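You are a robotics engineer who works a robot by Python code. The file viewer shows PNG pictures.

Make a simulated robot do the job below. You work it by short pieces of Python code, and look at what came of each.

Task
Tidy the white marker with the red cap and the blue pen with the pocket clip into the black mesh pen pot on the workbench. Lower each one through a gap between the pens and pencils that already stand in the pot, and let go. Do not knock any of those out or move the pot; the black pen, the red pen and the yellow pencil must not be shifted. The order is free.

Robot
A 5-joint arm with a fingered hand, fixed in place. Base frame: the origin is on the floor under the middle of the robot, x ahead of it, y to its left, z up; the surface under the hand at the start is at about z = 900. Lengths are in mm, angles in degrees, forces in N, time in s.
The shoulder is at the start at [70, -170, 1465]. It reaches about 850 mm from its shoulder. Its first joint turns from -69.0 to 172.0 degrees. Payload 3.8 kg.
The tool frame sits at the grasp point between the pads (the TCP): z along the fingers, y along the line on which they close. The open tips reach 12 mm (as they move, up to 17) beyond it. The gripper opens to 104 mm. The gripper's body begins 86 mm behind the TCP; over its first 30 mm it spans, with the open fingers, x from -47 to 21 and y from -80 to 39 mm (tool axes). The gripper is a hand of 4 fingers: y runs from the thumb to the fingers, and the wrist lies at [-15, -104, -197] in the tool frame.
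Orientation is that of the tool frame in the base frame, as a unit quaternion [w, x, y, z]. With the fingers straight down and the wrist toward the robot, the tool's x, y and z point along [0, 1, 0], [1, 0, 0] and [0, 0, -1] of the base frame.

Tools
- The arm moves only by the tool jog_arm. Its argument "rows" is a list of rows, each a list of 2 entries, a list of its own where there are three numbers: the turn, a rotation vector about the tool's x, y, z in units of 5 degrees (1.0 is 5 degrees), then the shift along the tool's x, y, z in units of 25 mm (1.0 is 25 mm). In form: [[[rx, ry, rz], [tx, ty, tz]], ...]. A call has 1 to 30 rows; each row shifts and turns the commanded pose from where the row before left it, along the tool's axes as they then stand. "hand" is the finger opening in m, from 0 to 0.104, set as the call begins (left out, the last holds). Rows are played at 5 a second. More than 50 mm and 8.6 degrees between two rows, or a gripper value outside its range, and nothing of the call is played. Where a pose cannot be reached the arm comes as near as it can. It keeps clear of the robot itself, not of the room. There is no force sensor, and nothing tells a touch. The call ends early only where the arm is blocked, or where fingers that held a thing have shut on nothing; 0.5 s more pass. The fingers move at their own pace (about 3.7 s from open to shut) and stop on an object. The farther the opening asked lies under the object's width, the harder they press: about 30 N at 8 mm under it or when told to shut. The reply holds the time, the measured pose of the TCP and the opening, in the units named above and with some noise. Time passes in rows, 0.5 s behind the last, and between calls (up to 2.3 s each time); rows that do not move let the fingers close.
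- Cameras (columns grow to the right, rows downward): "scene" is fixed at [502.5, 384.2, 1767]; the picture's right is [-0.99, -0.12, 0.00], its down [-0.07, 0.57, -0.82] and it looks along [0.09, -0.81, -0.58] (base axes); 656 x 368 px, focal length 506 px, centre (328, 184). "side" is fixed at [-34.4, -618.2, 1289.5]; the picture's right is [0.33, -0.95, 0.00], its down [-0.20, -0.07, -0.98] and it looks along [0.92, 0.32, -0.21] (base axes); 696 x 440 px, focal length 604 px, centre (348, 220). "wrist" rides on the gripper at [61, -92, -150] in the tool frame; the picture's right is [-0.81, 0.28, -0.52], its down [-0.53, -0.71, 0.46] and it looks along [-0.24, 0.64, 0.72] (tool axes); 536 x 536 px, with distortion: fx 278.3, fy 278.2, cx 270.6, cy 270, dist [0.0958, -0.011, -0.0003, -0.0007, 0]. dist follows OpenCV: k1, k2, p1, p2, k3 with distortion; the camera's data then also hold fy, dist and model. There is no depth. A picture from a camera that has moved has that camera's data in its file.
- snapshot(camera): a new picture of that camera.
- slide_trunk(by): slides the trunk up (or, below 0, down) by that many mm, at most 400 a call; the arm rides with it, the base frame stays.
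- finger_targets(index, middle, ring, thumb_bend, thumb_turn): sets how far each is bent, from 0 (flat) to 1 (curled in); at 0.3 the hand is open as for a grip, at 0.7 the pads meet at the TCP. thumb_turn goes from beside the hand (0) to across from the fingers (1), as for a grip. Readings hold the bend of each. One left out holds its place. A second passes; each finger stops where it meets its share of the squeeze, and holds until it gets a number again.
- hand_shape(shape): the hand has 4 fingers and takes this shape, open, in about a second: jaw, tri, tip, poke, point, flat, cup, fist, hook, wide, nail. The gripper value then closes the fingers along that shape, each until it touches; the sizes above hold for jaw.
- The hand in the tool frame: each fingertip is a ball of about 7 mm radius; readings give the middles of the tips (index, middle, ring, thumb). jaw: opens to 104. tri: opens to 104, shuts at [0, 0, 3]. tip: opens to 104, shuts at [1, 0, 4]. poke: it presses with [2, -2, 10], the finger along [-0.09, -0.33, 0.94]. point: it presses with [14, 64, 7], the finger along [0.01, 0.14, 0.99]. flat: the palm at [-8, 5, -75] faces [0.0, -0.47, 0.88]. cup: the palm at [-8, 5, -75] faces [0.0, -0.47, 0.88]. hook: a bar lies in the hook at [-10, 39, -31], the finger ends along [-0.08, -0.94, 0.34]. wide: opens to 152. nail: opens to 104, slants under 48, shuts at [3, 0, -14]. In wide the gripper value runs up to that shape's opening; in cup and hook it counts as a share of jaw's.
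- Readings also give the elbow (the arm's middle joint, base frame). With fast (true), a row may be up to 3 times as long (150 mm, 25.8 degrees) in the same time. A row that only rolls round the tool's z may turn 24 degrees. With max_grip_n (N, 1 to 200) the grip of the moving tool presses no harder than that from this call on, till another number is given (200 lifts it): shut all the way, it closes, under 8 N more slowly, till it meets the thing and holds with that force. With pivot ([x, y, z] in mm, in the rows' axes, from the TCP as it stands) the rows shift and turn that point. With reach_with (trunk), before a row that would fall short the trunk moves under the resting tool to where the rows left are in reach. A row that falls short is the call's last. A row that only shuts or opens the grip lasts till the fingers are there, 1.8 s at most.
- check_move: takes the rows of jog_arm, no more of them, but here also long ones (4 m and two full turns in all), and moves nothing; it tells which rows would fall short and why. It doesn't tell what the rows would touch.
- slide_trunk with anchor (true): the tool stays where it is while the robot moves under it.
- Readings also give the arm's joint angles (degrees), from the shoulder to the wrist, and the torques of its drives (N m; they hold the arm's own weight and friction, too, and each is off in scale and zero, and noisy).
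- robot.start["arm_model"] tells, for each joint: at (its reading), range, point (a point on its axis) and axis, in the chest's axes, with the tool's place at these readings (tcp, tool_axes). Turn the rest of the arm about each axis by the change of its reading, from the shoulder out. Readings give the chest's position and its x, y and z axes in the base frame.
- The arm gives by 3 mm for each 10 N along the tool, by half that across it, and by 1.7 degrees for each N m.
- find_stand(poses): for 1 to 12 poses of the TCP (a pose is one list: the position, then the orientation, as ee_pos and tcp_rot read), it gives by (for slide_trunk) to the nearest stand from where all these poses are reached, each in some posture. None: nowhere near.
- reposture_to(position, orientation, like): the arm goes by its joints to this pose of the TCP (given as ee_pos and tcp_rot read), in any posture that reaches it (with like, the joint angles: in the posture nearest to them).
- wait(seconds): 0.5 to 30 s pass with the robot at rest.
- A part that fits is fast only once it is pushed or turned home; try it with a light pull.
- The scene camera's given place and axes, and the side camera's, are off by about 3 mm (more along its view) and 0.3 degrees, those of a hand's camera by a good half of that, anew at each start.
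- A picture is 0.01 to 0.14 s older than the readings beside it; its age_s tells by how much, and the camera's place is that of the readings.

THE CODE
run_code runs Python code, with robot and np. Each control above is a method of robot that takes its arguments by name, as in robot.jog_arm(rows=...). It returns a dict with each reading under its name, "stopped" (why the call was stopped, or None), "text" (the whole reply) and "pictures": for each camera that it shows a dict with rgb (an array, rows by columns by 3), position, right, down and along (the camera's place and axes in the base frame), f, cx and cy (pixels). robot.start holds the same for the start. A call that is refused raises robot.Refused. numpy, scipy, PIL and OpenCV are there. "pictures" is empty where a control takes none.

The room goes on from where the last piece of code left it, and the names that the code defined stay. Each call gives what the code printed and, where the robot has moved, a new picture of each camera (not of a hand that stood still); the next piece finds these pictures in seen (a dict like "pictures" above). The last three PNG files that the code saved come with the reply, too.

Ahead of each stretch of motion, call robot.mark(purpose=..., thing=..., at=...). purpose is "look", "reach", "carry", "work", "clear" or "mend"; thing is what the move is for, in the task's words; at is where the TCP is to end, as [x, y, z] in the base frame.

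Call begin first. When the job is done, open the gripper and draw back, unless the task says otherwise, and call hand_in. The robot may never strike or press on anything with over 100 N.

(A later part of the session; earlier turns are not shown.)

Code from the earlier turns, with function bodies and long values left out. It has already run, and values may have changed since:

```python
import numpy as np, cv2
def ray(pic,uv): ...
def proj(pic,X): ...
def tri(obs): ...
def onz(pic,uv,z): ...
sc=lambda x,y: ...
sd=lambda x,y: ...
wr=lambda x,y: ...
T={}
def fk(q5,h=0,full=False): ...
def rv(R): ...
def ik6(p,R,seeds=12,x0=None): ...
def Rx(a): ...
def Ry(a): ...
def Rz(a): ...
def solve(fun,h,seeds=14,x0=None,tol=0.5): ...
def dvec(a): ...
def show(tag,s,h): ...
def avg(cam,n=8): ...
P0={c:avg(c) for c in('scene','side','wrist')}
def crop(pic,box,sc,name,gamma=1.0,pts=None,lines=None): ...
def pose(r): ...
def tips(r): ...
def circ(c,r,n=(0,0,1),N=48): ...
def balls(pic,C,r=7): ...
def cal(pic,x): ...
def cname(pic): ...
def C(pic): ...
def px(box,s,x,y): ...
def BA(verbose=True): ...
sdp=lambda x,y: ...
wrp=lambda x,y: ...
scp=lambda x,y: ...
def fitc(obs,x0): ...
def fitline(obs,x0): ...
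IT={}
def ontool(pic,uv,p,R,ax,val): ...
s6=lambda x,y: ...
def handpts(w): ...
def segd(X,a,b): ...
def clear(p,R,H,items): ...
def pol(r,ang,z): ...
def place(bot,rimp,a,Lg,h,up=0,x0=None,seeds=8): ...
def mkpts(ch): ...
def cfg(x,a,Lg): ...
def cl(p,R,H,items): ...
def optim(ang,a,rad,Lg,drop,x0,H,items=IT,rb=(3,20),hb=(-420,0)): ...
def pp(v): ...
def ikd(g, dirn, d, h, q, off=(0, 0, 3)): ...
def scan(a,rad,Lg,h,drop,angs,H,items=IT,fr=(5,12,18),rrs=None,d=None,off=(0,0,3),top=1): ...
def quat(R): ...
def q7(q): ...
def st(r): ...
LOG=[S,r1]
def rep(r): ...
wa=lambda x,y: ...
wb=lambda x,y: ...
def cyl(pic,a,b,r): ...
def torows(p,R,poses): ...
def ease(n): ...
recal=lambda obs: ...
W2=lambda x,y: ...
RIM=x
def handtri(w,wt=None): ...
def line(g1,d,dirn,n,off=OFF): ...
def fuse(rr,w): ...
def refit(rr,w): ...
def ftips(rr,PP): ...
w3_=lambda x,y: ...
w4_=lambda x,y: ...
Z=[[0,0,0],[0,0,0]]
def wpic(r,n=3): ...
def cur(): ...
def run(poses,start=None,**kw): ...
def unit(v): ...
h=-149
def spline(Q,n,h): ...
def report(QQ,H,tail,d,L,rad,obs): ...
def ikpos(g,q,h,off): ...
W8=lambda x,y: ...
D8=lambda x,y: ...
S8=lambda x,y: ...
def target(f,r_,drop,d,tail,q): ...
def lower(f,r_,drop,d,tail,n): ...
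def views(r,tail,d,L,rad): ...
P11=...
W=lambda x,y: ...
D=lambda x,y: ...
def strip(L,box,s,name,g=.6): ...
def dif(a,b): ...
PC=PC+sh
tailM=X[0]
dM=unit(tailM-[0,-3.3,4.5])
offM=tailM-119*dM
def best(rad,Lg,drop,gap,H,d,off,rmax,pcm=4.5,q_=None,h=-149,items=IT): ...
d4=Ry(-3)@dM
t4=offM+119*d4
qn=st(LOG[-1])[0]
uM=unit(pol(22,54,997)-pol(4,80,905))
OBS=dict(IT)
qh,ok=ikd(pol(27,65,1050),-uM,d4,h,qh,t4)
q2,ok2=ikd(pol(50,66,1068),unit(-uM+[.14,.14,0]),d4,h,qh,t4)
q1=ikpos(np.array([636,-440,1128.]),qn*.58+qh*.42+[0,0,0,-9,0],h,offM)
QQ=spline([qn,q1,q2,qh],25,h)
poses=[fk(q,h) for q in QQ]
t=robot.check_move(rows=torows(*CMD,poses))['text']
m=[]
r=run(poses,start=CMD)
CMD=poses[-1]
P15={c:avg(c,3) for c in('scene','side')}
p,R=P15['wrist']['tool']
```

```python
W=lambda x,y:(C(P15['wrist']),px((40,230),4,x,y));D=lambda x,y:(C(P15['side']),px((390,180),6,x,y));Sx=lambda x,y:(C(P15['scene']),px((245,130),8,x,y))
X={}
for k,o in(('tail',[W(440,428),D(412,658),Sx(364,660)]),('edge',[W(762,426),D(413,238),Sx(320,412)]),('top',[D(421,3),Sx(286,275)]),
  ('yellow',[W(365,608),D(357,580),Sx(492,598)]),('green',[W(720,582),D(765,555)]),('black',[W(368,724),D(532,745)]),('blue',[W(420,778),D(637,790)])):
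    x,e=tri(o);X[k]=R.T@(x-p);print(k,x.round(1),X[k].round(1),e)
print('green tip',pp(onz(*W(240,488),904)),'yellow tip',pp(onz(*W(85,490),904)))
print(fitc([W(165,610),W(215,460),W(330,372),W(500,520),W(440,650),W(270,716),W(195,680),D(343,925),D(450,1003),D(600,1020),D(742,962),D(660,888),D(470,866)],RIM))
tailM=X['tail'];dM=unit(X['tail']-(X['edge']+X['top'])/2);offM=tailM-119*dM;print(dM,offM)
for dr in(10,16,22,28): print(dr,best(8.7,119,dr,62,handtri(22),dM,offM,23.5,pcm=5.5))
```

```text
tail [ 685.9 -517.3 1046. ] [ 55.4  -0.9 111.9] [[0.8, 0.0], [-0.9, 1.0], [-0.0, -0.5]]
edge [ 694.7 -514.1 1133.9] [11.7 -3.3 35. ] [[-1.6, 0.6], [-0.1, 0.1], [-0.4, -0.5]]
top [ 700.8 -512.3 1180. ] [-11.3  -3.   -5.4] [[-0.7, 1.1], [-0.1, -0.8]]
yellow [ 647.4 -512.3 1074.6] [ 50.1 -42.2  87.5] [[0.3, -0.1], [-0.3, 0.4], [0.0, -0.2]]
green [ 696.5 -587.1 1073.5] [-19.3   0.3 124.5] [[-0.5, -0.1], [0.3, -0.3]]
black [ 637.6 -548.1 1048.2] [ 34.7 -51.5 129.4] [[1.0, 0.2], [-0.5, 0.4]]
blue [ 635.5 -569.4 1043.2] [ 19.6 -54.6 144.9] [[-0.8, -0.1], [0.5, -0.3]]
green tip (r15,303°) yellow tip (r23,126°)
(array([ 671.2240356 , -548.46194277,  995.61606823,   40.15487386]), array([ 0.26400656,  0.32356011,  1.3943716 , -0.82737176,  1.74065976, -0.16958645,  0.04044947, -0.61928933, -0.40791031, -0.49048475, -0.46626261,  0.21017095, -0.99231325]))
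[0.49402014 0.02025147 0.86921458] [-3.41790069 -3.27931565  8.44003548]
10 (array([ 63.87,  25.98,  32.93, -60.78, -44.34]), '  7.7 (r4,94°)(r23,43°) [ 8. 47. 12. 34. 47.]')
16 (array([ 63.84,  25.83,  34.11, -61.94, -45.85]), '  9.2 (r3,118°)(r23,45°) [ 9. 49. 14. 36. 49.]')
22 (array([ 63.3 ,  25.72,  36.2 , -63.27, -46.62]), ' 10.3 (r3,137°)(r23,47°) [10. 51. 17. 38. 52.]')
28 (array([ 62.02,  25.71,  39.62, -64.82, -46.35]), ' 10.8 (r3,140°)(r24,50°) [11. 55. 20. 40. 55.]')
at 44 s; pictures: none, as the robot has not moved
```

```python
IT['green']=(pol(16.5,303,912),np.array([696.2,-586.7,1072]),3.9)
IT['yellow']=(pol(23,126,912),np.array([647.6,-512.4,1072.5]),4);PC=np.array([671.4,-548.6,0])
CMD=(CMD[0]+[0,-.8,-.4],CMD[1])
fM,rM=pol(6,76,905),pol(23,46,997)
QQ=lower(fM,rM,28,dM,tailM,15)
penM=np.c_[np.linspace(tailM-6*dM,tailM-128*dM,25),np.linspace(7.3,9.5,25)]
poses=[fk(q,h) for q in QQ]
for q,P_ in zip(QQ,poses):
    b=P_[0]+P_[1]@tailM;u=-(P_[1]@dM);print(q.round(),pp(b),round(b[2]),pp(b+u*(997-b[2])/u[2]),cl(*P_,handtri(8,17),IT).round(),cl(*P_,penM,IT).round())
for dr in(8,14): 
    q,_=target(fM,rM,dr,dM,tailM,QQ[-1]);print(dr,q.round(),cl(*fk(q,h),handtri(21),IT).round(1),cl(*fk(q,h),penM,IT).round(1))
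t=robot.check_move(rows=torows(*CMD,poses))['text'];print(t)
m=min(min(cl(*P_,handtri(8,17),IT).min(),cl(*P_,penM,IT).min()) for P_ in poses)
if t.startswith('every row') and m>6:
    r=run(poses,start=CMD);CMD=poses[-1]
    P16=views(r,tailM,dM,134,8.7);print((P16['wrist']['tool'][0]-CMD[0]).round(1))
```

```text
[ 73.  27.  43. -77. -40.] (r35,65°) 1045 (r31,73°) [ 90. 111. 114. 126. 137.] [26. 55. 26. 46. 60.]
[ 72.  27.  43. -77. -40.] (r33,65°) 1041 (r30,72°) [ 86. 107. 110. 122. 133.] [25. 53. 25. 45. 59.]
[ 71.  27.  43. -76. -40.] (r31,65°) 1034 (r28,71°) [ 80. 102. 104. 116. 127.] [24. 50. 23. 43. 56.]
[ 71.  27.  43. -75. -40.] (r29,65°) 1026 (r26,70°) [ 72.  94.  95. 108. 119.] [23. 47. 22. 40. 52.]
[ 70.  27.  43. -74. -40.] (r26,64°) 1017 (r24,68°) [ 63.  86.  86.  99. 110.] [22. 43. 20. 37. 48.]
[ 69.  27.  43. -73. -40.] (r23,64°) 1006 (r22,66°) [ 54.  78.  75.  90. 101.] [21. 39. 18. 34. 43.]
[ 68.  27.  42. -72. -40.] (r21,63°) 995 (r21,63°) [45. 70. 65. 80. 91.] [19. 35. 16. 31. 39.]
[ 67.  27.  42. -71. -40.] (r18,62°) 984 (r20,59°) [36. 62. 54. 70. 82.] [18. 31. 14. 28. 34.]
[ 66.  27.  41. -69. -40.] (r16,61°) 972 (r19,55°) [30. 57. 44. 61. 74.] [17. 27. 13. 26. 30.]
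[ 65.  27.  41. -68. -40.] (r14,60°) 962 (r20,52°) [24. 53. 35. 54. 67.] [16. 24. 11. 24. 27.]
[ 64.  27.  40. -67. -41.] (r12,59°) 952 (r20,49°) [19. 52. 27. 48. 61.] [15. 21. 10. 22. 24.]
[ 64.  26.  39. -66. -41.] (r12,58°) 944 (r21,48°) [15. 51. 20. 44. 57.] [14. 19.  9. 20. 21.]
[ 63.  26.  38. -65. -41.] (r11,58°) 938 (r22,47°) [13. 50. 16. 42. 55.] [14. 18.  9. 19. 20.]
[ 63.  26.  38. -64. -41.] (r11,57°) 934 (r23,46°) [12. 50. 14. 41. 54.] [13. 17.  8. 19. 19.]
[ 63.  26.  38. -64. -42.] (r11,57°) 932 (r23,46°) [12. 50. 13. 40. 54.] [13. 17.  8. 19. 19.]
8 [ 61.  26.  37. -62. -41.] [ 5.9 46.   9.6 32.6 45.4] [ 9.6 11.8  7.8 13.1 11.6]
14 [ 62.  26.  37. -62. -41.] [ 7.1 47.4 10.3 34.2 47.5] [10.7 13.2  7.9 14.7 13.6]
every row is in reach
fingertips at the last pose, as now bent (base frame): [[700.0, -512.0, 1046.0], [711.0, -526.0, 1055.0], [705.0, -500.0, 1122.0], [682.0, -522.0, 1055.0]]
max step mm 11.7 deg 0.6
time_s: 47.1
ee_pos: [699.1, -516.7, 1051.8]
tcp_rot: [0.163, 0.609, 0.729, -0.266]
finger_gap: 9.6
shape: tri
bend: [0.71, 0.68, 1.0, 0.63, 1.0]
fingertips: [[9.1, 3.8, 3.1], [-9.0, 11.1, 2.8], [-24.6, -3.5, -66.0], [-1.2, -15.9, 2.4]]
joint angles: [62.9, 26.2, 0.0, 38.3, 0.0, -64.4, -41.2]
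joint torques: [18.38, 3.43, 1.25, 5.76, 0.07, 0.74, -0.07]
elbow: [357.6, -320.0, 1202.1]
joints allow a turn about the tool's z of: [0.0, 0.0]
trunk travel left (down, up): [-768.0, 172.0]
chest position: [0.3, 0.2, 1315.7]
chest axes: [[1.0, 0.0, -0.0001], [0.0, 1.0, 0.0003], [0.0001, -0.0003, 1.0]]
stopped None | meas-model [ 1.2 -0.1 -1.7] [-0.13 -0.06  0.01]
err [-0.3  1.2 -0.8] [ 0.19  0.09 -0.25]
[-0.5  1.  -0.7]
at 47 s; pictures: scene, wrist, side, a.png, b.png, c.png
```

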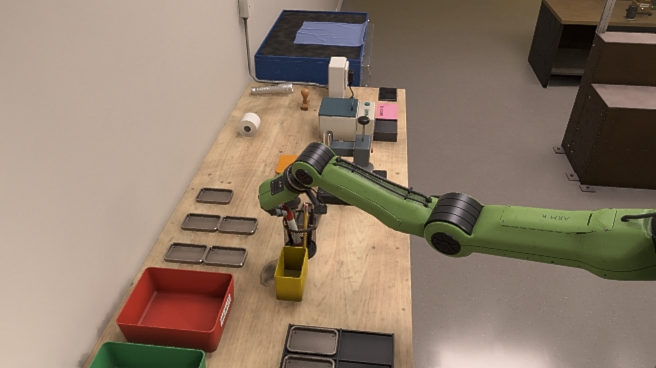

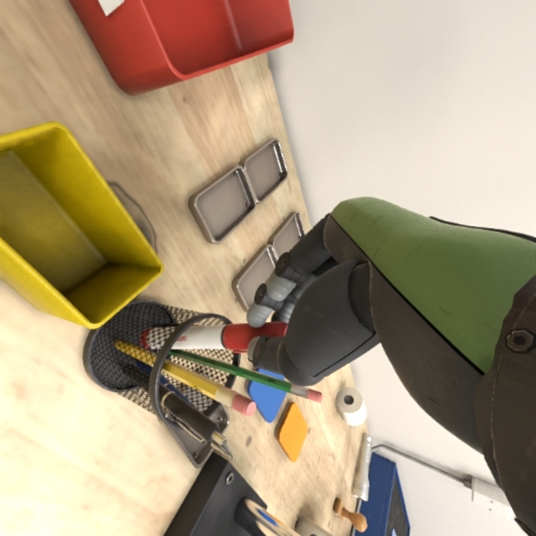

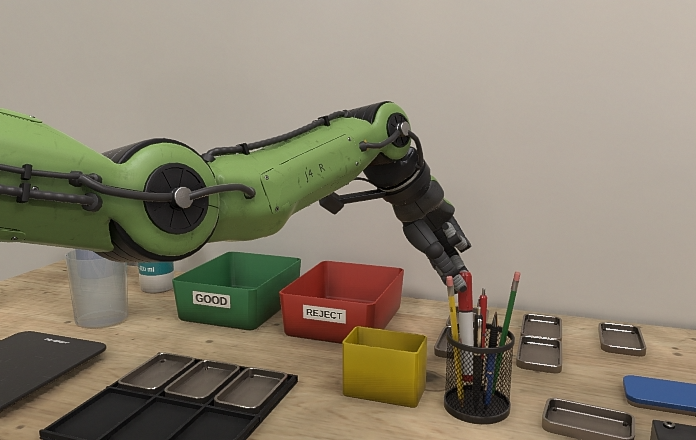

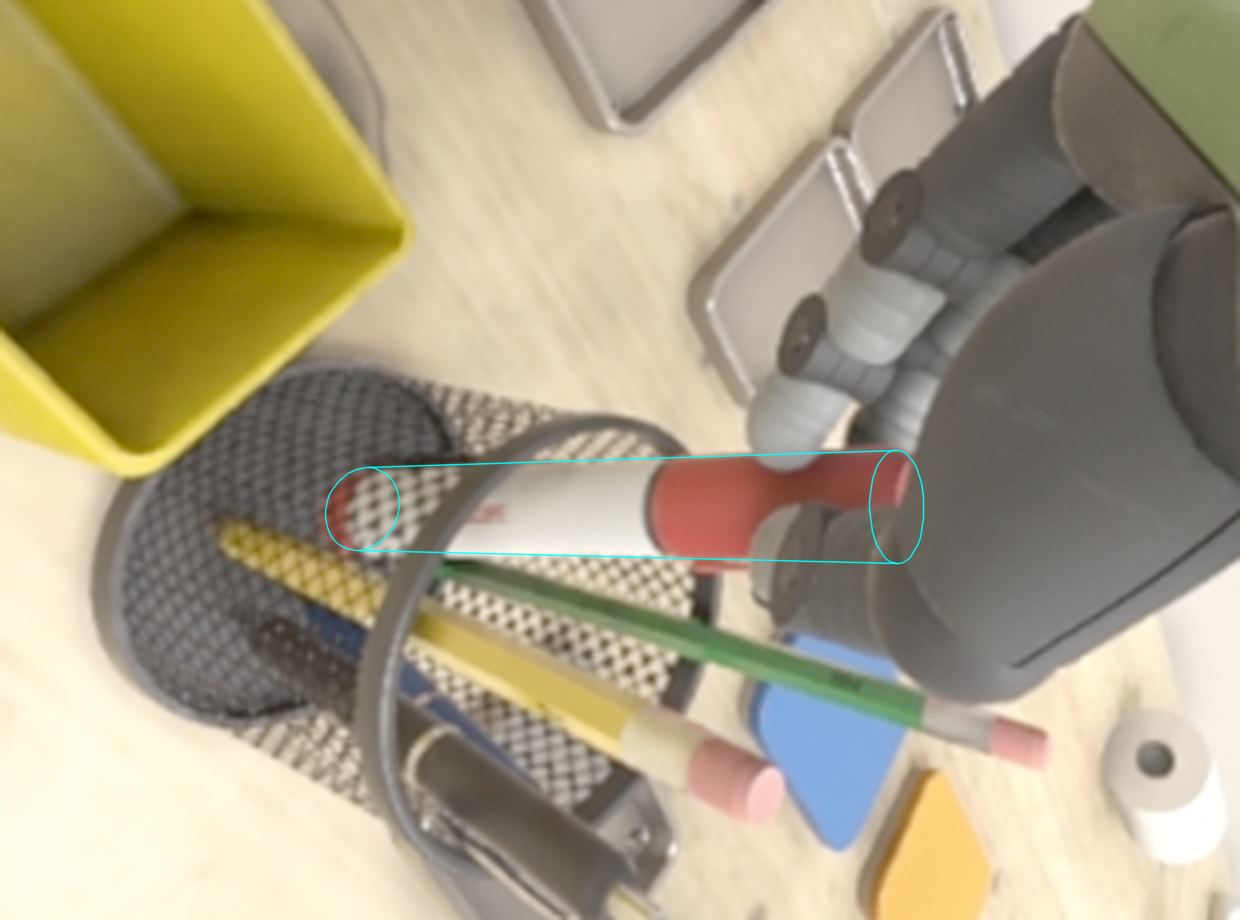

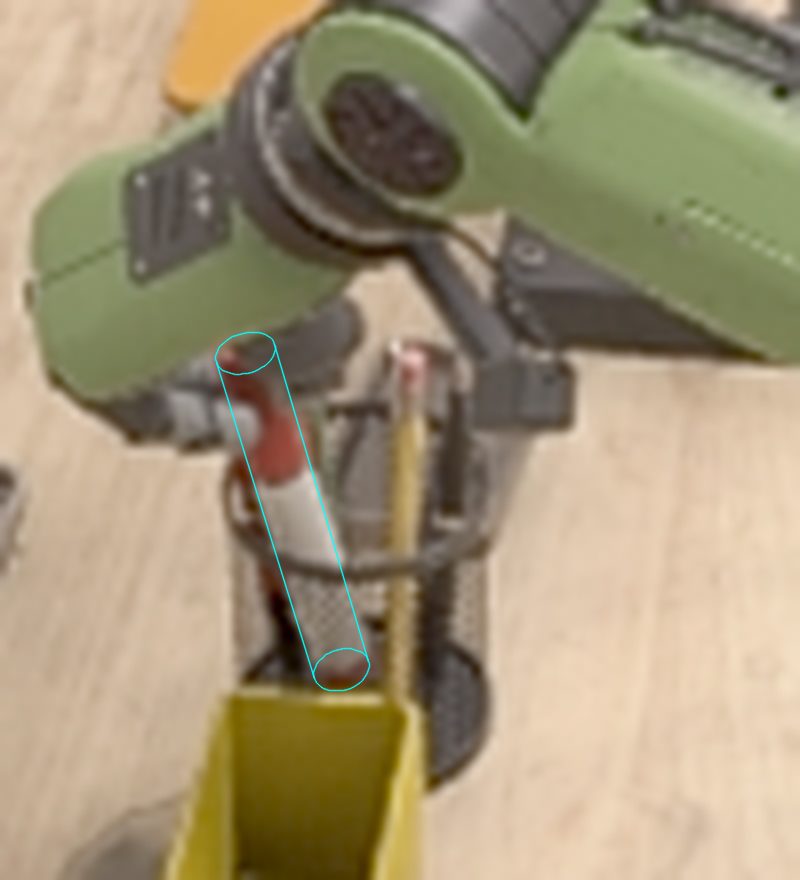

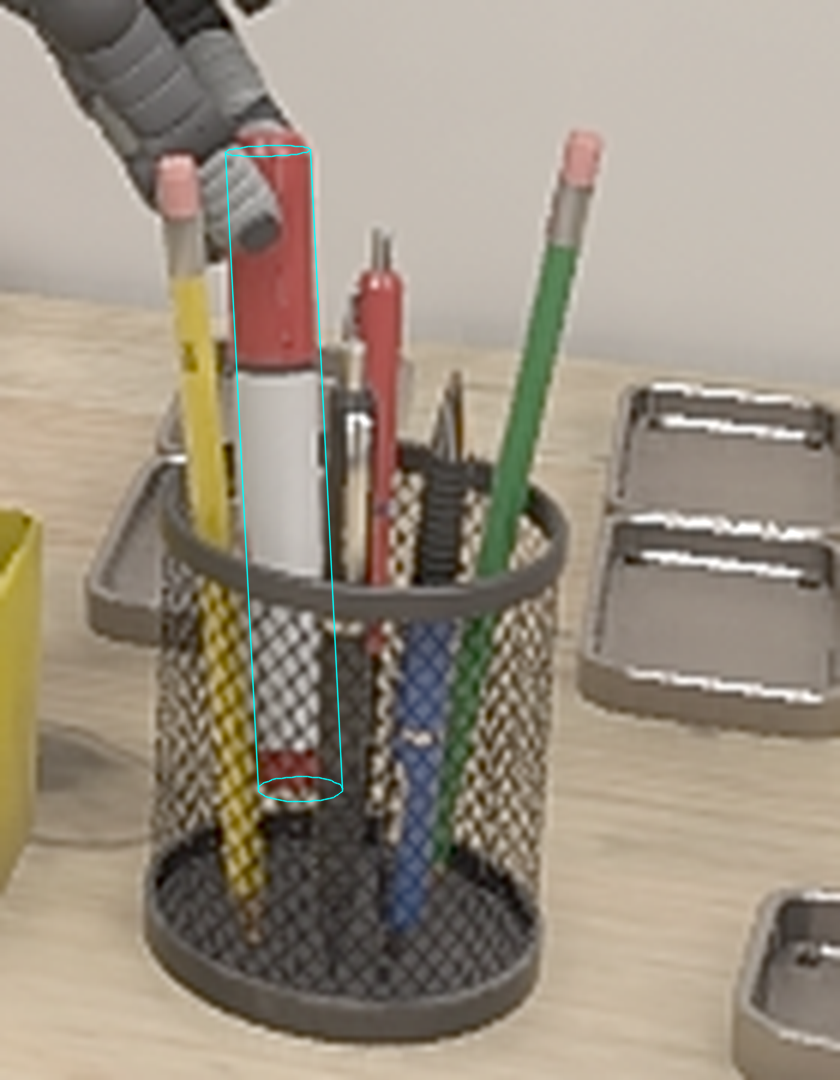

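```python
strip([dif(P16['side'],P11['side'])],(435,262,530,430),4,'d.png',1)
q=st(LOG[-1])[0];QQ=[];uM=unit(rM-fM)
for s in ease(5):
    o=np.array([1.2,-.8,0])*s;q,_=target(fM+o,rM+o,28-19*s,dM,tailM,q);QQ.append(q)
poses=[fk(q,h) for q in QQ];e=np.array([-.5,1,-.7]);c=cl(poses[-1][0]+e,poses[-1][1],handtri(20.5),IT);print(c.round(1),cl(poses[-1][0]+e,poses[-1][1],penM,IT).round(1))
if c.min()>5.5:
    r=run(poses,start=CMD);CMD=poses[-1]
    robot.mark(purpose='clear',thing='white marker with the red cap',at=(CMD[0]+uM*75).round().tolist())
    r=robot.jog_arm(rows=[Z],hand=0.0205);rep(r)
    P17=views(r,tailM,dM,134,8.7)
```

```text
[ 6.9 46.1 10.2 33.6 46.4] [10.2 11.9  7.2 14.  12.4]
max step mm 5.6 deg 0.1
time_s: 48.5
ee_pos: [696.8, -520.9, 1035.1]
tcp_rot: [0.162, 0.61, 0.728, -0.267]
finger_gap: 9.6
shape: tri
bend: [0.71, 0.68, 1.0, 0.63, 1.0]
fingertips: [[9.1, 3.8, 3.1], [-9.0, 11.1, 2.8], [-24.6, -3.5, -66.0], [-1.2, -15.9, 2.4]]
joint angles: [62.3, 26.2, 0.0, 35.6, 0.0, -61.2, -41.0]
joint torques: [18.43, 3.27, 0.92, 6.01, 0.1, 0.74, -0.02]
elbow: [354.3, -321.6, 1198.9]
joints allow a turn about the tool's z of: [0.0, 0.0]
trunk travel left (down, up): [-768.0, 172.0]
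chest position: [0.3, 0.3, 1315.7]
chest axes: [[1.0, 0.0, -0.0001], [0.0, 1.0, 0.0002], [0.0001, -0.0002, 1.0]]
stopped None | meas-model [-0.1 -0.8  0.4] [-0.07 -0.03 -0.14]
err [-0.2  0.4  0.1] [ 0.18  0.21 -0.1 ]
time_s: 50.0
ee_pos: [696.8, -521.0, 1035.5]
tcp_rot: [0.162, 0.61, 0.728, -0.267]
finger_gap: 21.1
shape: tri
bend: [0.63, 0.63, 0.96, 0.62, 1.0]
fingertips: [[8.9, 17.5, 3.3], [-9.1, 17.2, 2.7], [-25.1, -7.2, -56.4], [-0.1, -17.5, 3.2]]
joint angles: [62.4, 26.2, 0.0, 35.6, 0.0, -61.2, -41.0]
joint torques: [17.52, 3.31, 1.01, 5.93, 0.06, 0.72, -0.03]
elbow: [354.3, -321.6, 1198.9]
joints allow a turn about the tool's z of: [0.0, 0.0]
trunk travel left (down, up): [-768.0, 172.0]
chest position: [0.3, 0.3, 1315.7]
chest axes: [[1.0, 0.0, -0.0001], [0.0, 1.0, 0.0002], [0.0001, -0.0002, 1.0]]
stopped None | meas-model [-0.6 -0.9 -0.3] [-0.07  0.07 -0.14]
at 50 s; pictures: scene, wrist, side, a.png, b.png, c.png
```

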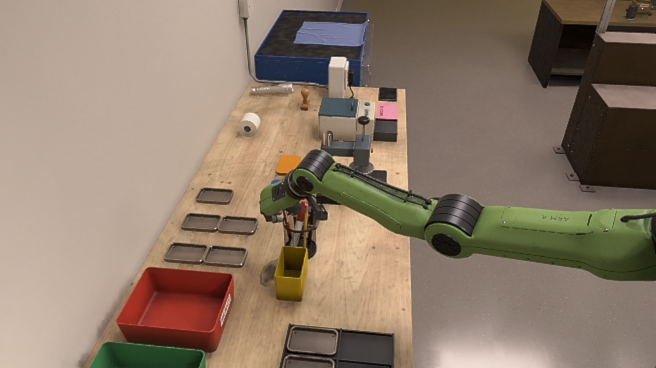

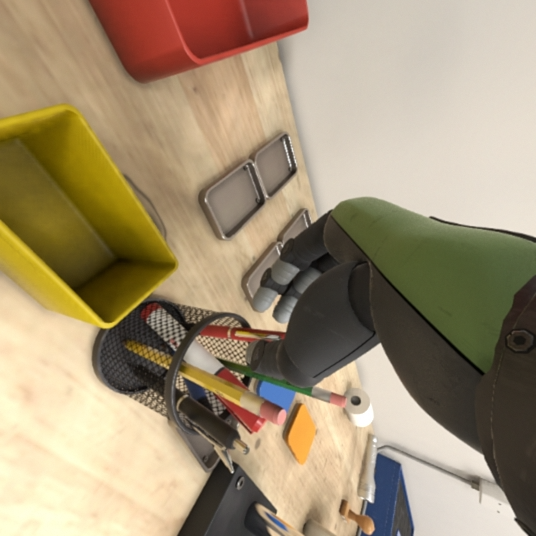

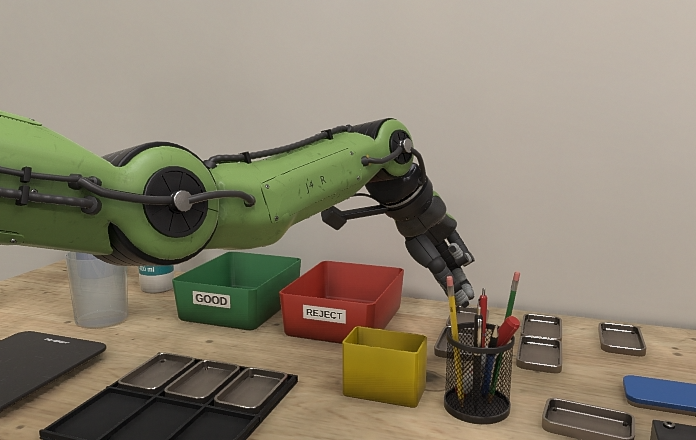

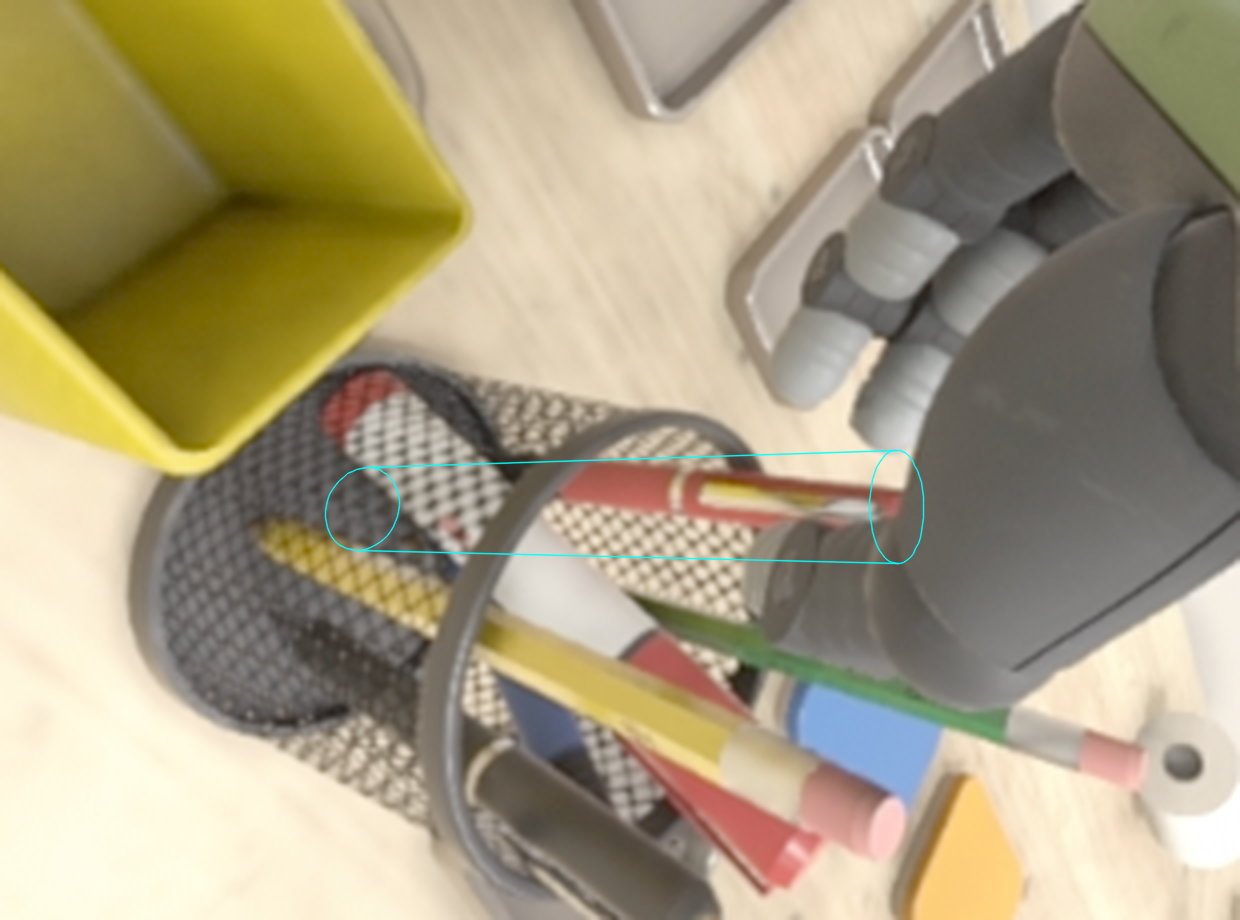

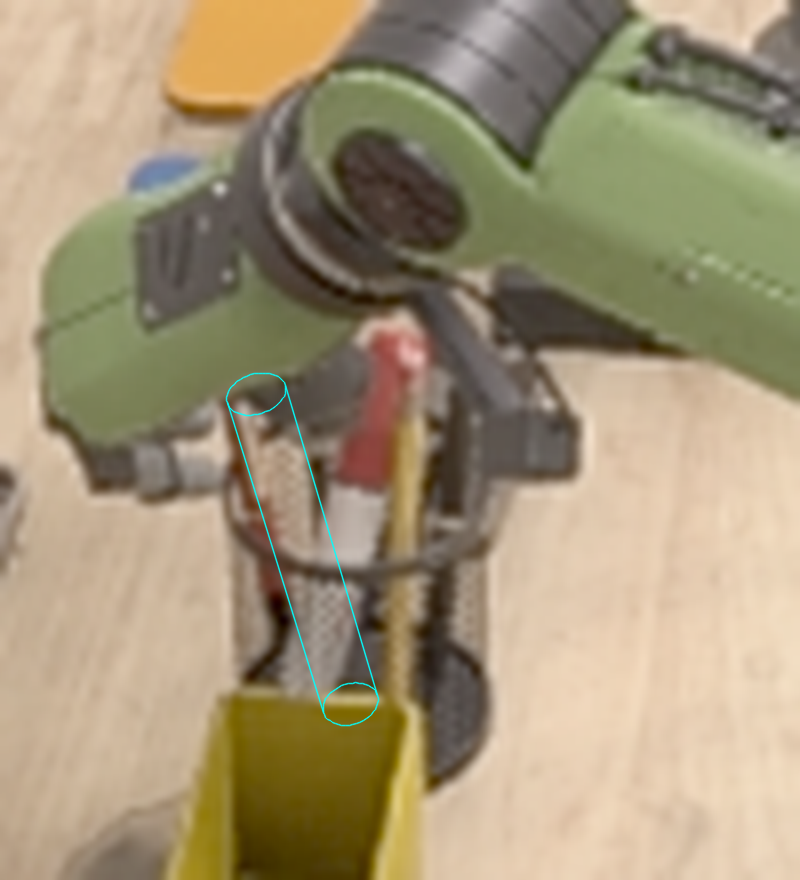

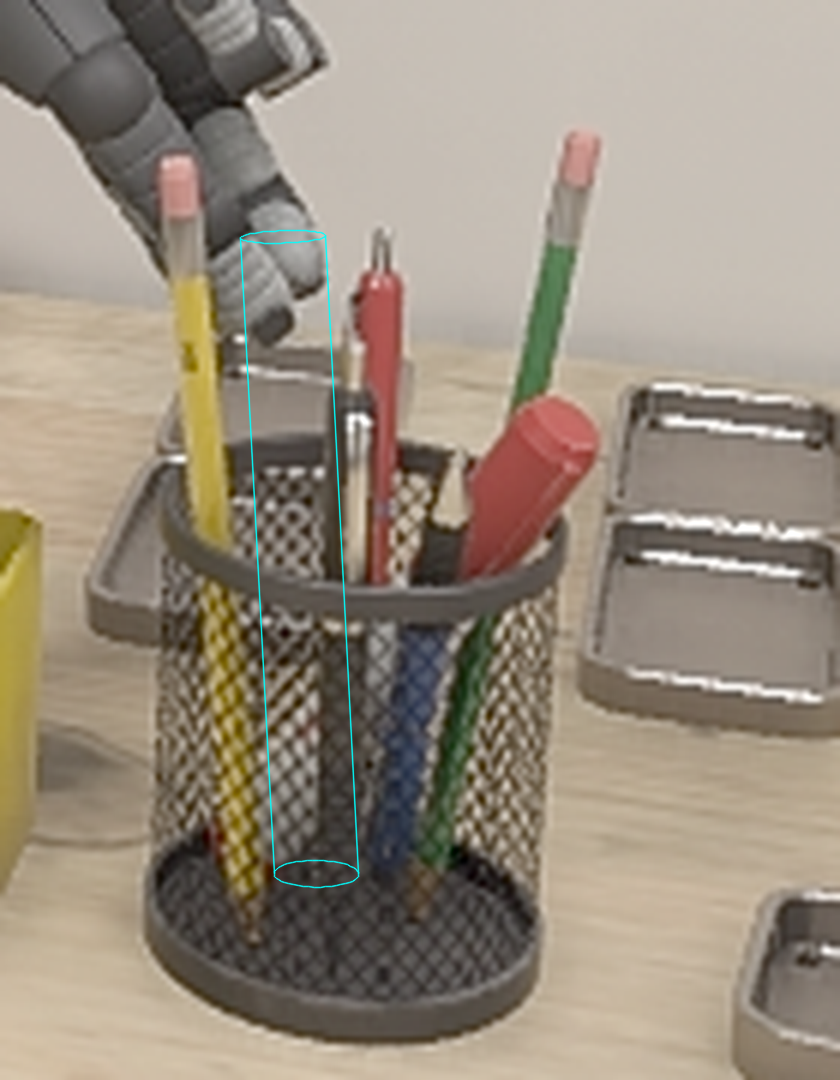

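```python
g0=CMD[0]+CMD[1]@offM;q=st(LOG[-1])[0];QQ=[];ur=unit([.15,.25,.96])
for s in ease(8):
    q,ok=ikd(g0+ur*75*s,-uM,dM,h,q,offM);assert ok;QQ.append(q)
poses=[fk(q,h) for q in QQ];c=np.array([cl(*P_,handtri(21),IT) for P_ in poses]);print(c.min(0).round(1))
qe=ikpos(np.array([640,-440,1170.]),q+[0,0,20,-12,25],h,offM)
poses2=[fk(q+(qe-q)*s,h) for s in ease(13)];c2=np.array([cl(*P_,handtri(min(104,21+8*(i+1))),IT) for i,P_ in enumerate(poses2)]);print(qe,c2.min(0).round(1))
if c.min()>6 and c2.min()>15:
    robot.mark(purpose='clear',thing='white marker with the red cap',at=poses2[-1][0].round().tolist())
    r=run(poses,start=CMD);CMD=poses[-1]
    r=run(poses2,start=CMD,hand=0.1);CMD=poses2[-1]
    P18=views(r,tailM,dM,0,0)
    strip([P0['side'],P18['side'],dif(P18['side'],P11['side'])],(435,262,530,430),5,'c.png',.7)
    strip([P0['scene'],P18['scene']],(265,172,335,262),8,'b.png')
    crop(P18['wrist'],(0,170,260,400),4,'a.png',.6)
```

```text
[ 7.7 46.3 10.3 34.4 47.4]
[ 40.93937297  28.86182461  98.72049621 -82.40357969 -19.61913095] [40.4 75.9 65.7 78.8 92.3]
max step mm 13.8 deg 0.5
time_s: 52.2
ee_pos: [708.6, -500.8, 1107.0]
tcp_rot: [0.166, 0.593, 0.743, -0.262]
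finger_gap: 21.1
shape: tri
bend: [0.63, 0.63, 0.95, 0.62, 1.0]
fingertips: [[8.9, 17.5, 3.3], [-9.1, 17.2, 2.7], [-25.4, -7.1, -54.5], [-0.1, -17.5, 3.2]]
joint angles: [67.5, 25.3, 0.0, 40.8, 0.0, -70.7, -44.4]
joint torques: [18.75, 2.36, 0.92, 5.9, 0.11, 0.72, -0.09]
elbow: [364.0, -313.8, 1227.9]
joints allow a turn about the tool's z of: [0.0, 0.0]
trunk travel left (down, up): [-768.0, 172.0]
chest position: [0.3, 0.3, 1315.7]
chest axes: [[1.0, 0.0, 0.0], [0.0, 1.0, 0.0002], [0.0, -0.0002, 1.0]]
stopped None | meas-model [ 0.7  0.3 -0.6] [-0.08  0.1  -0.06]
err [0.3 1.1 0.7] [ 0.04 -0.05 -0.14]
max step mm 15.8 deg 3.1
time_s: 55.2
ee_pos: [640.9, -432.3, 1176.1]
tcp_rot: [0.323, 0.671, 0.651, -0.146]
finger_gap: 97.5
shape: tri
bend: [0.32, 0.31, 0.95, 0.33, 0.98]
fingertips: [[8.8, 55.8, 3.5], [-8.8, 56.3, 3.4], [-25.4, -7.1, -54.5], [-0.5, -56.6, 1.9]]
joint angles: [41.1, 28.9, 0.0, 98.8, 0.0, -82.8, -19.5]
joint torques: [14.22, 4.65, 0.71, 4.57, 0.1, 0.81, -0.08]
elbow: [287.5, -331.9, 1112.3]
joints allow a turn about the tool's z of: [0.0, 0.0]
trunk travel left (down, up): [-768.0, 172.0]
chest position: [0.2, 0.3, 1315.7]
chest axes: [[1.0, 0.0, 0.0], [0.0, 1.0, 0.0003], [0.0, -0.0003, 1.0]]
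stopped None | meas-model [ 0.  -0.3  0. ] [-0.11 -0.04  0.11]
err [-0.8 -0.3  1.1] [ 0.11  0.04 -0.14]
at 55 s; pictures: scene, wrist, side, c.png, b.png, a.png
```

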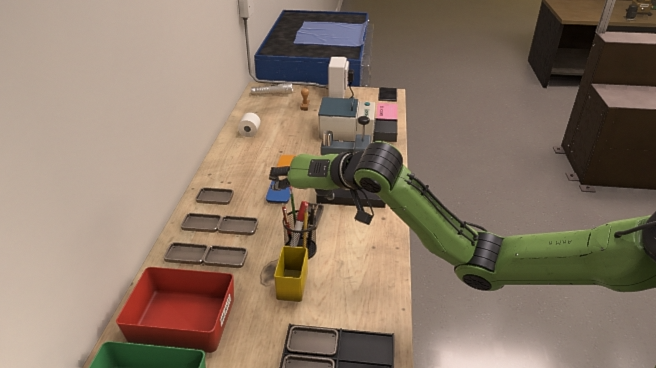

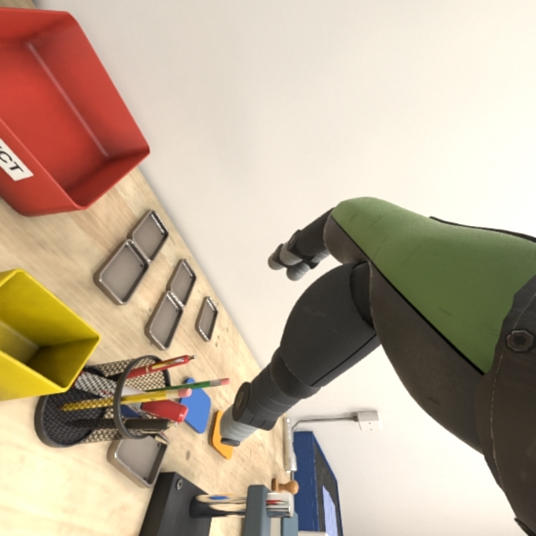

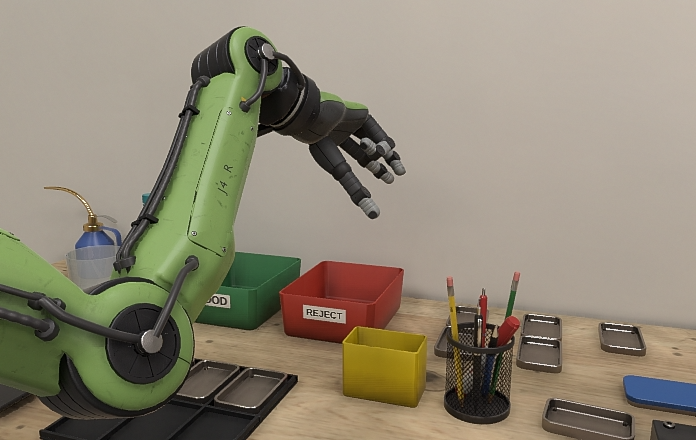

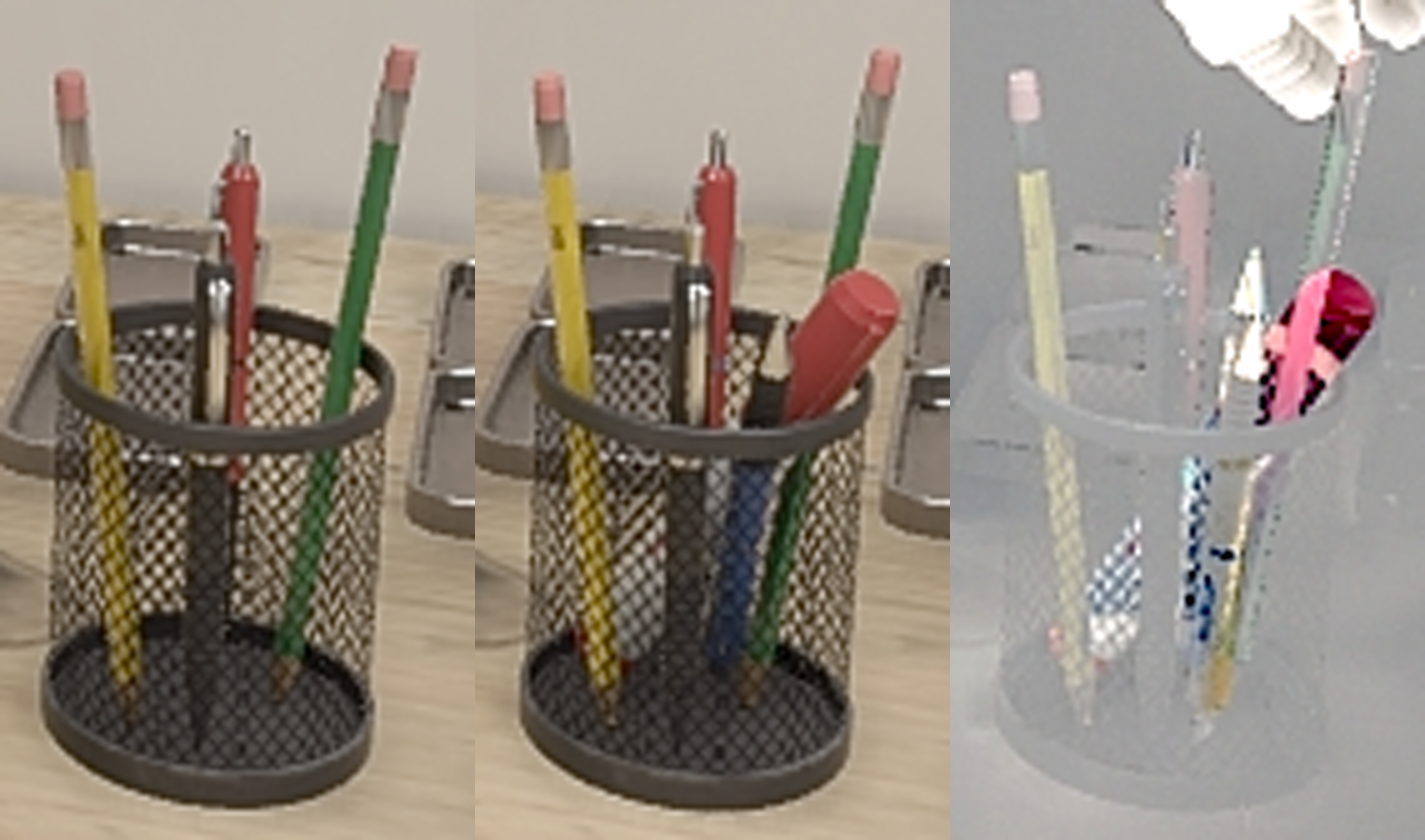

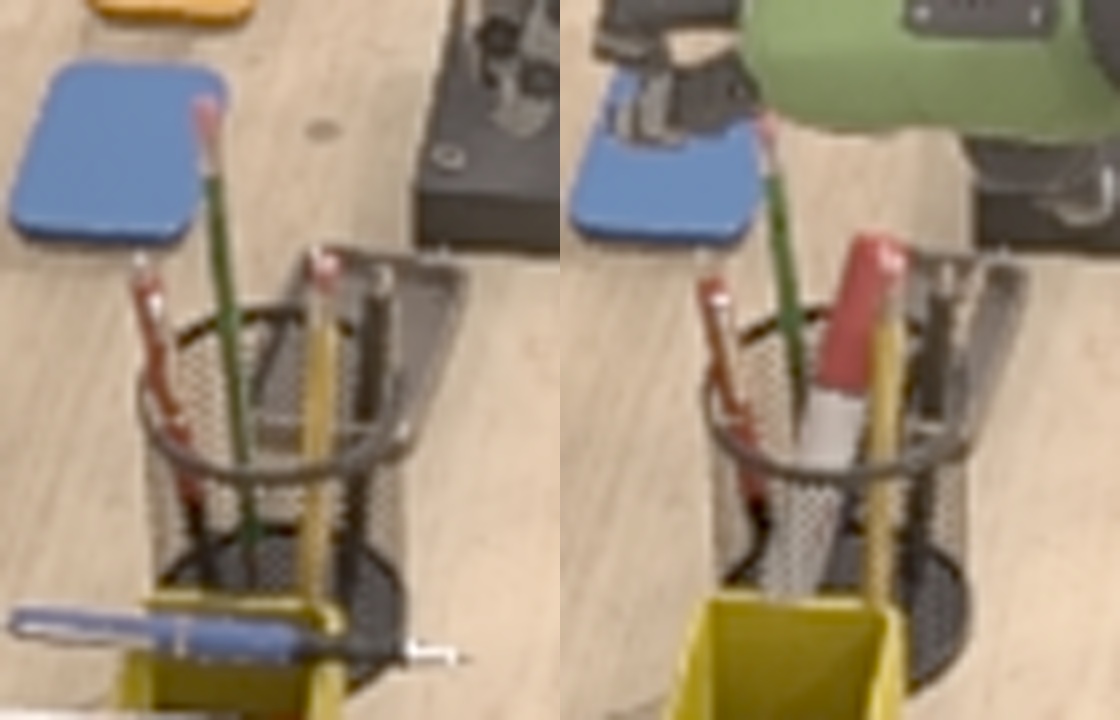

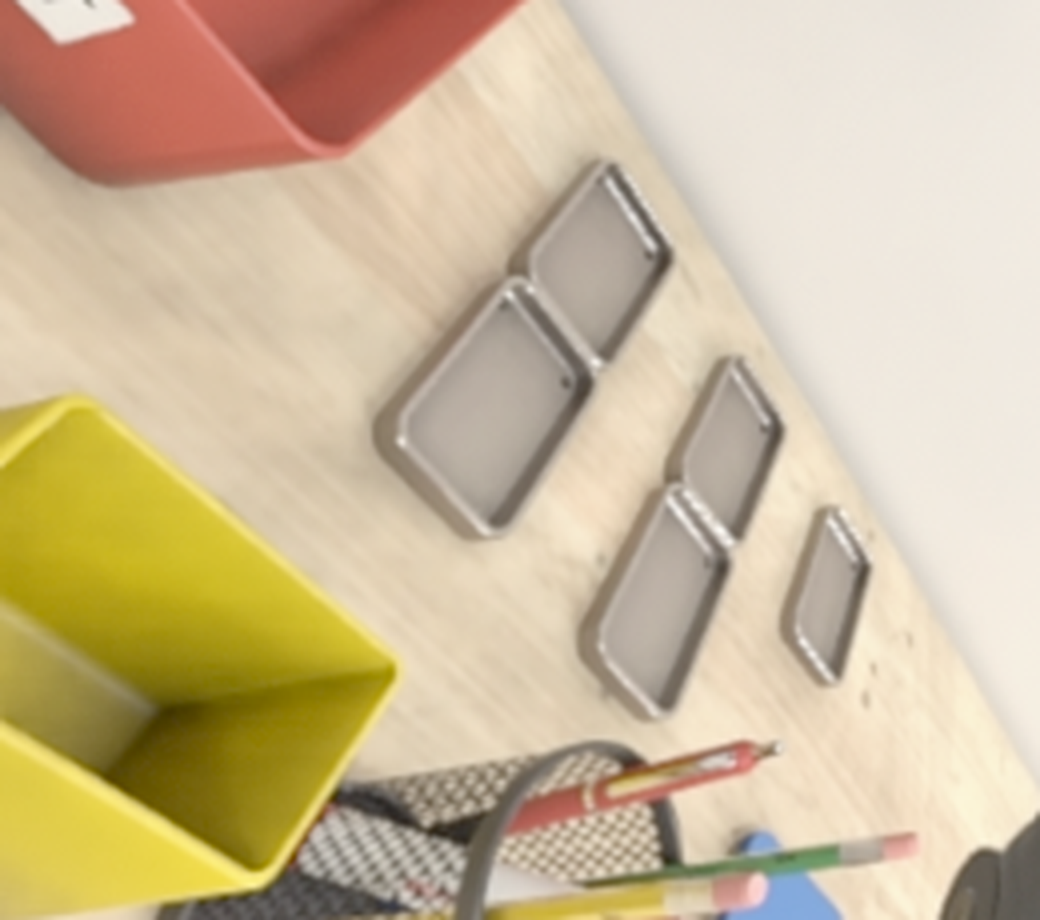

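```python
crop(P18['wrist'],(25,340,240,460),6,'a.png',.55)
strip([dif(P18['side'],P17['side'])],(435,262,530,430),4,'b.png',1)
W=lambda x,y:(C(P17['wrist']),px((60,210),4,x,y));D=lambda x,y:(C(P17['side']),px((420,250),6,x,y))
a,e=tri([W(795,860),D(556,425)]);b,e2=tri([W(358,402),D(245,862)]);print('marker',a.round(),pp(a),b.round(),pp(b),e,e2,'tilt',np.degrees(np.arccos(unit(a-b)[2])))
x,e=tri([(C(P17['wrist']),(233,472)),D(460,450)]);print('blue tip',x.round(),pp(x),e)
```

```text
marker [ 660. -586. 1024.] (r39,253°) [ 690. -526.  906.] (r29,51°) [[1.1, 0.2], [-0.3, 0.6]] [[-0.8, -0.2], [0.5, -0.3]] tilt 29.658900188739562
blue tip [ 628. -571. 1030.] (r49,207°) [[-1.1, -0.2], [0.4, -0.5]]
at 55 s; pictures: a.png, b.png
```

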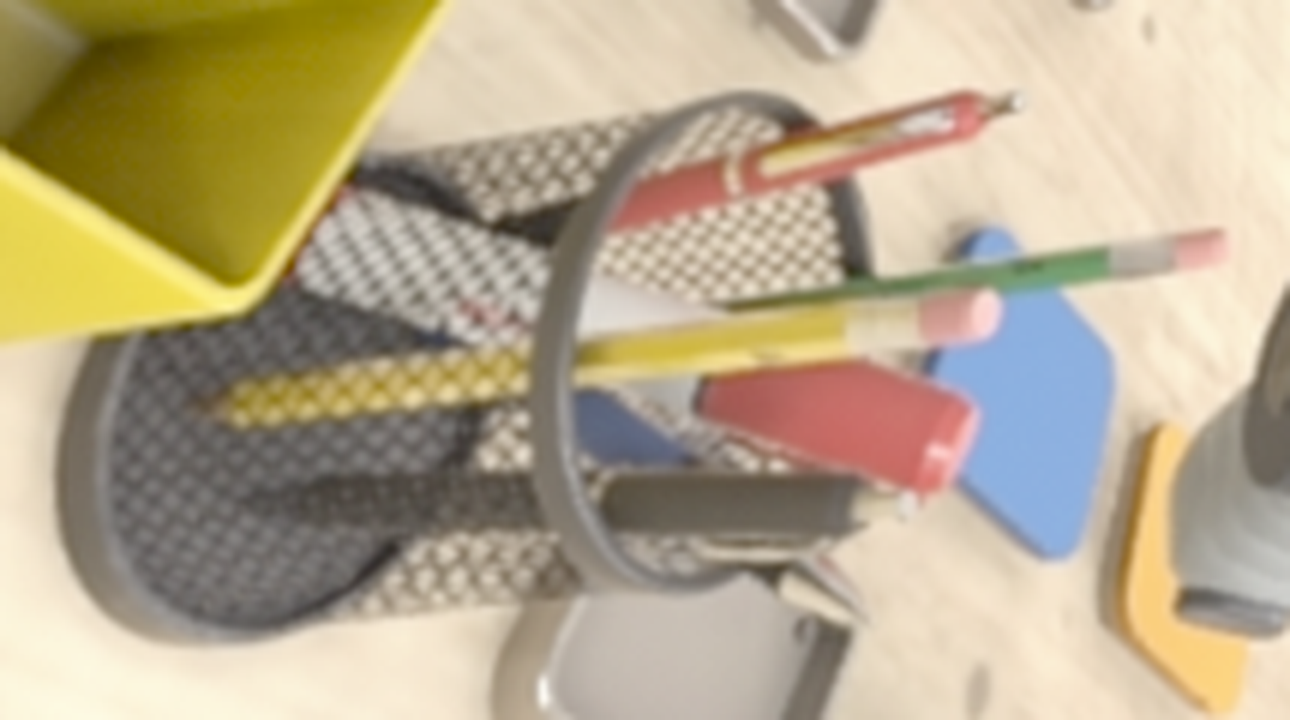

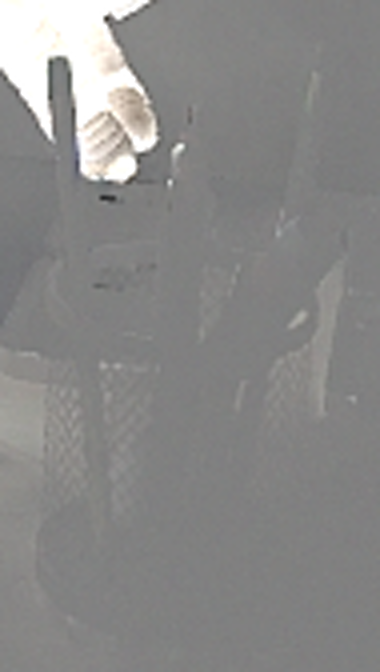

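Request:
hand_in()

```text
Handed in.
```

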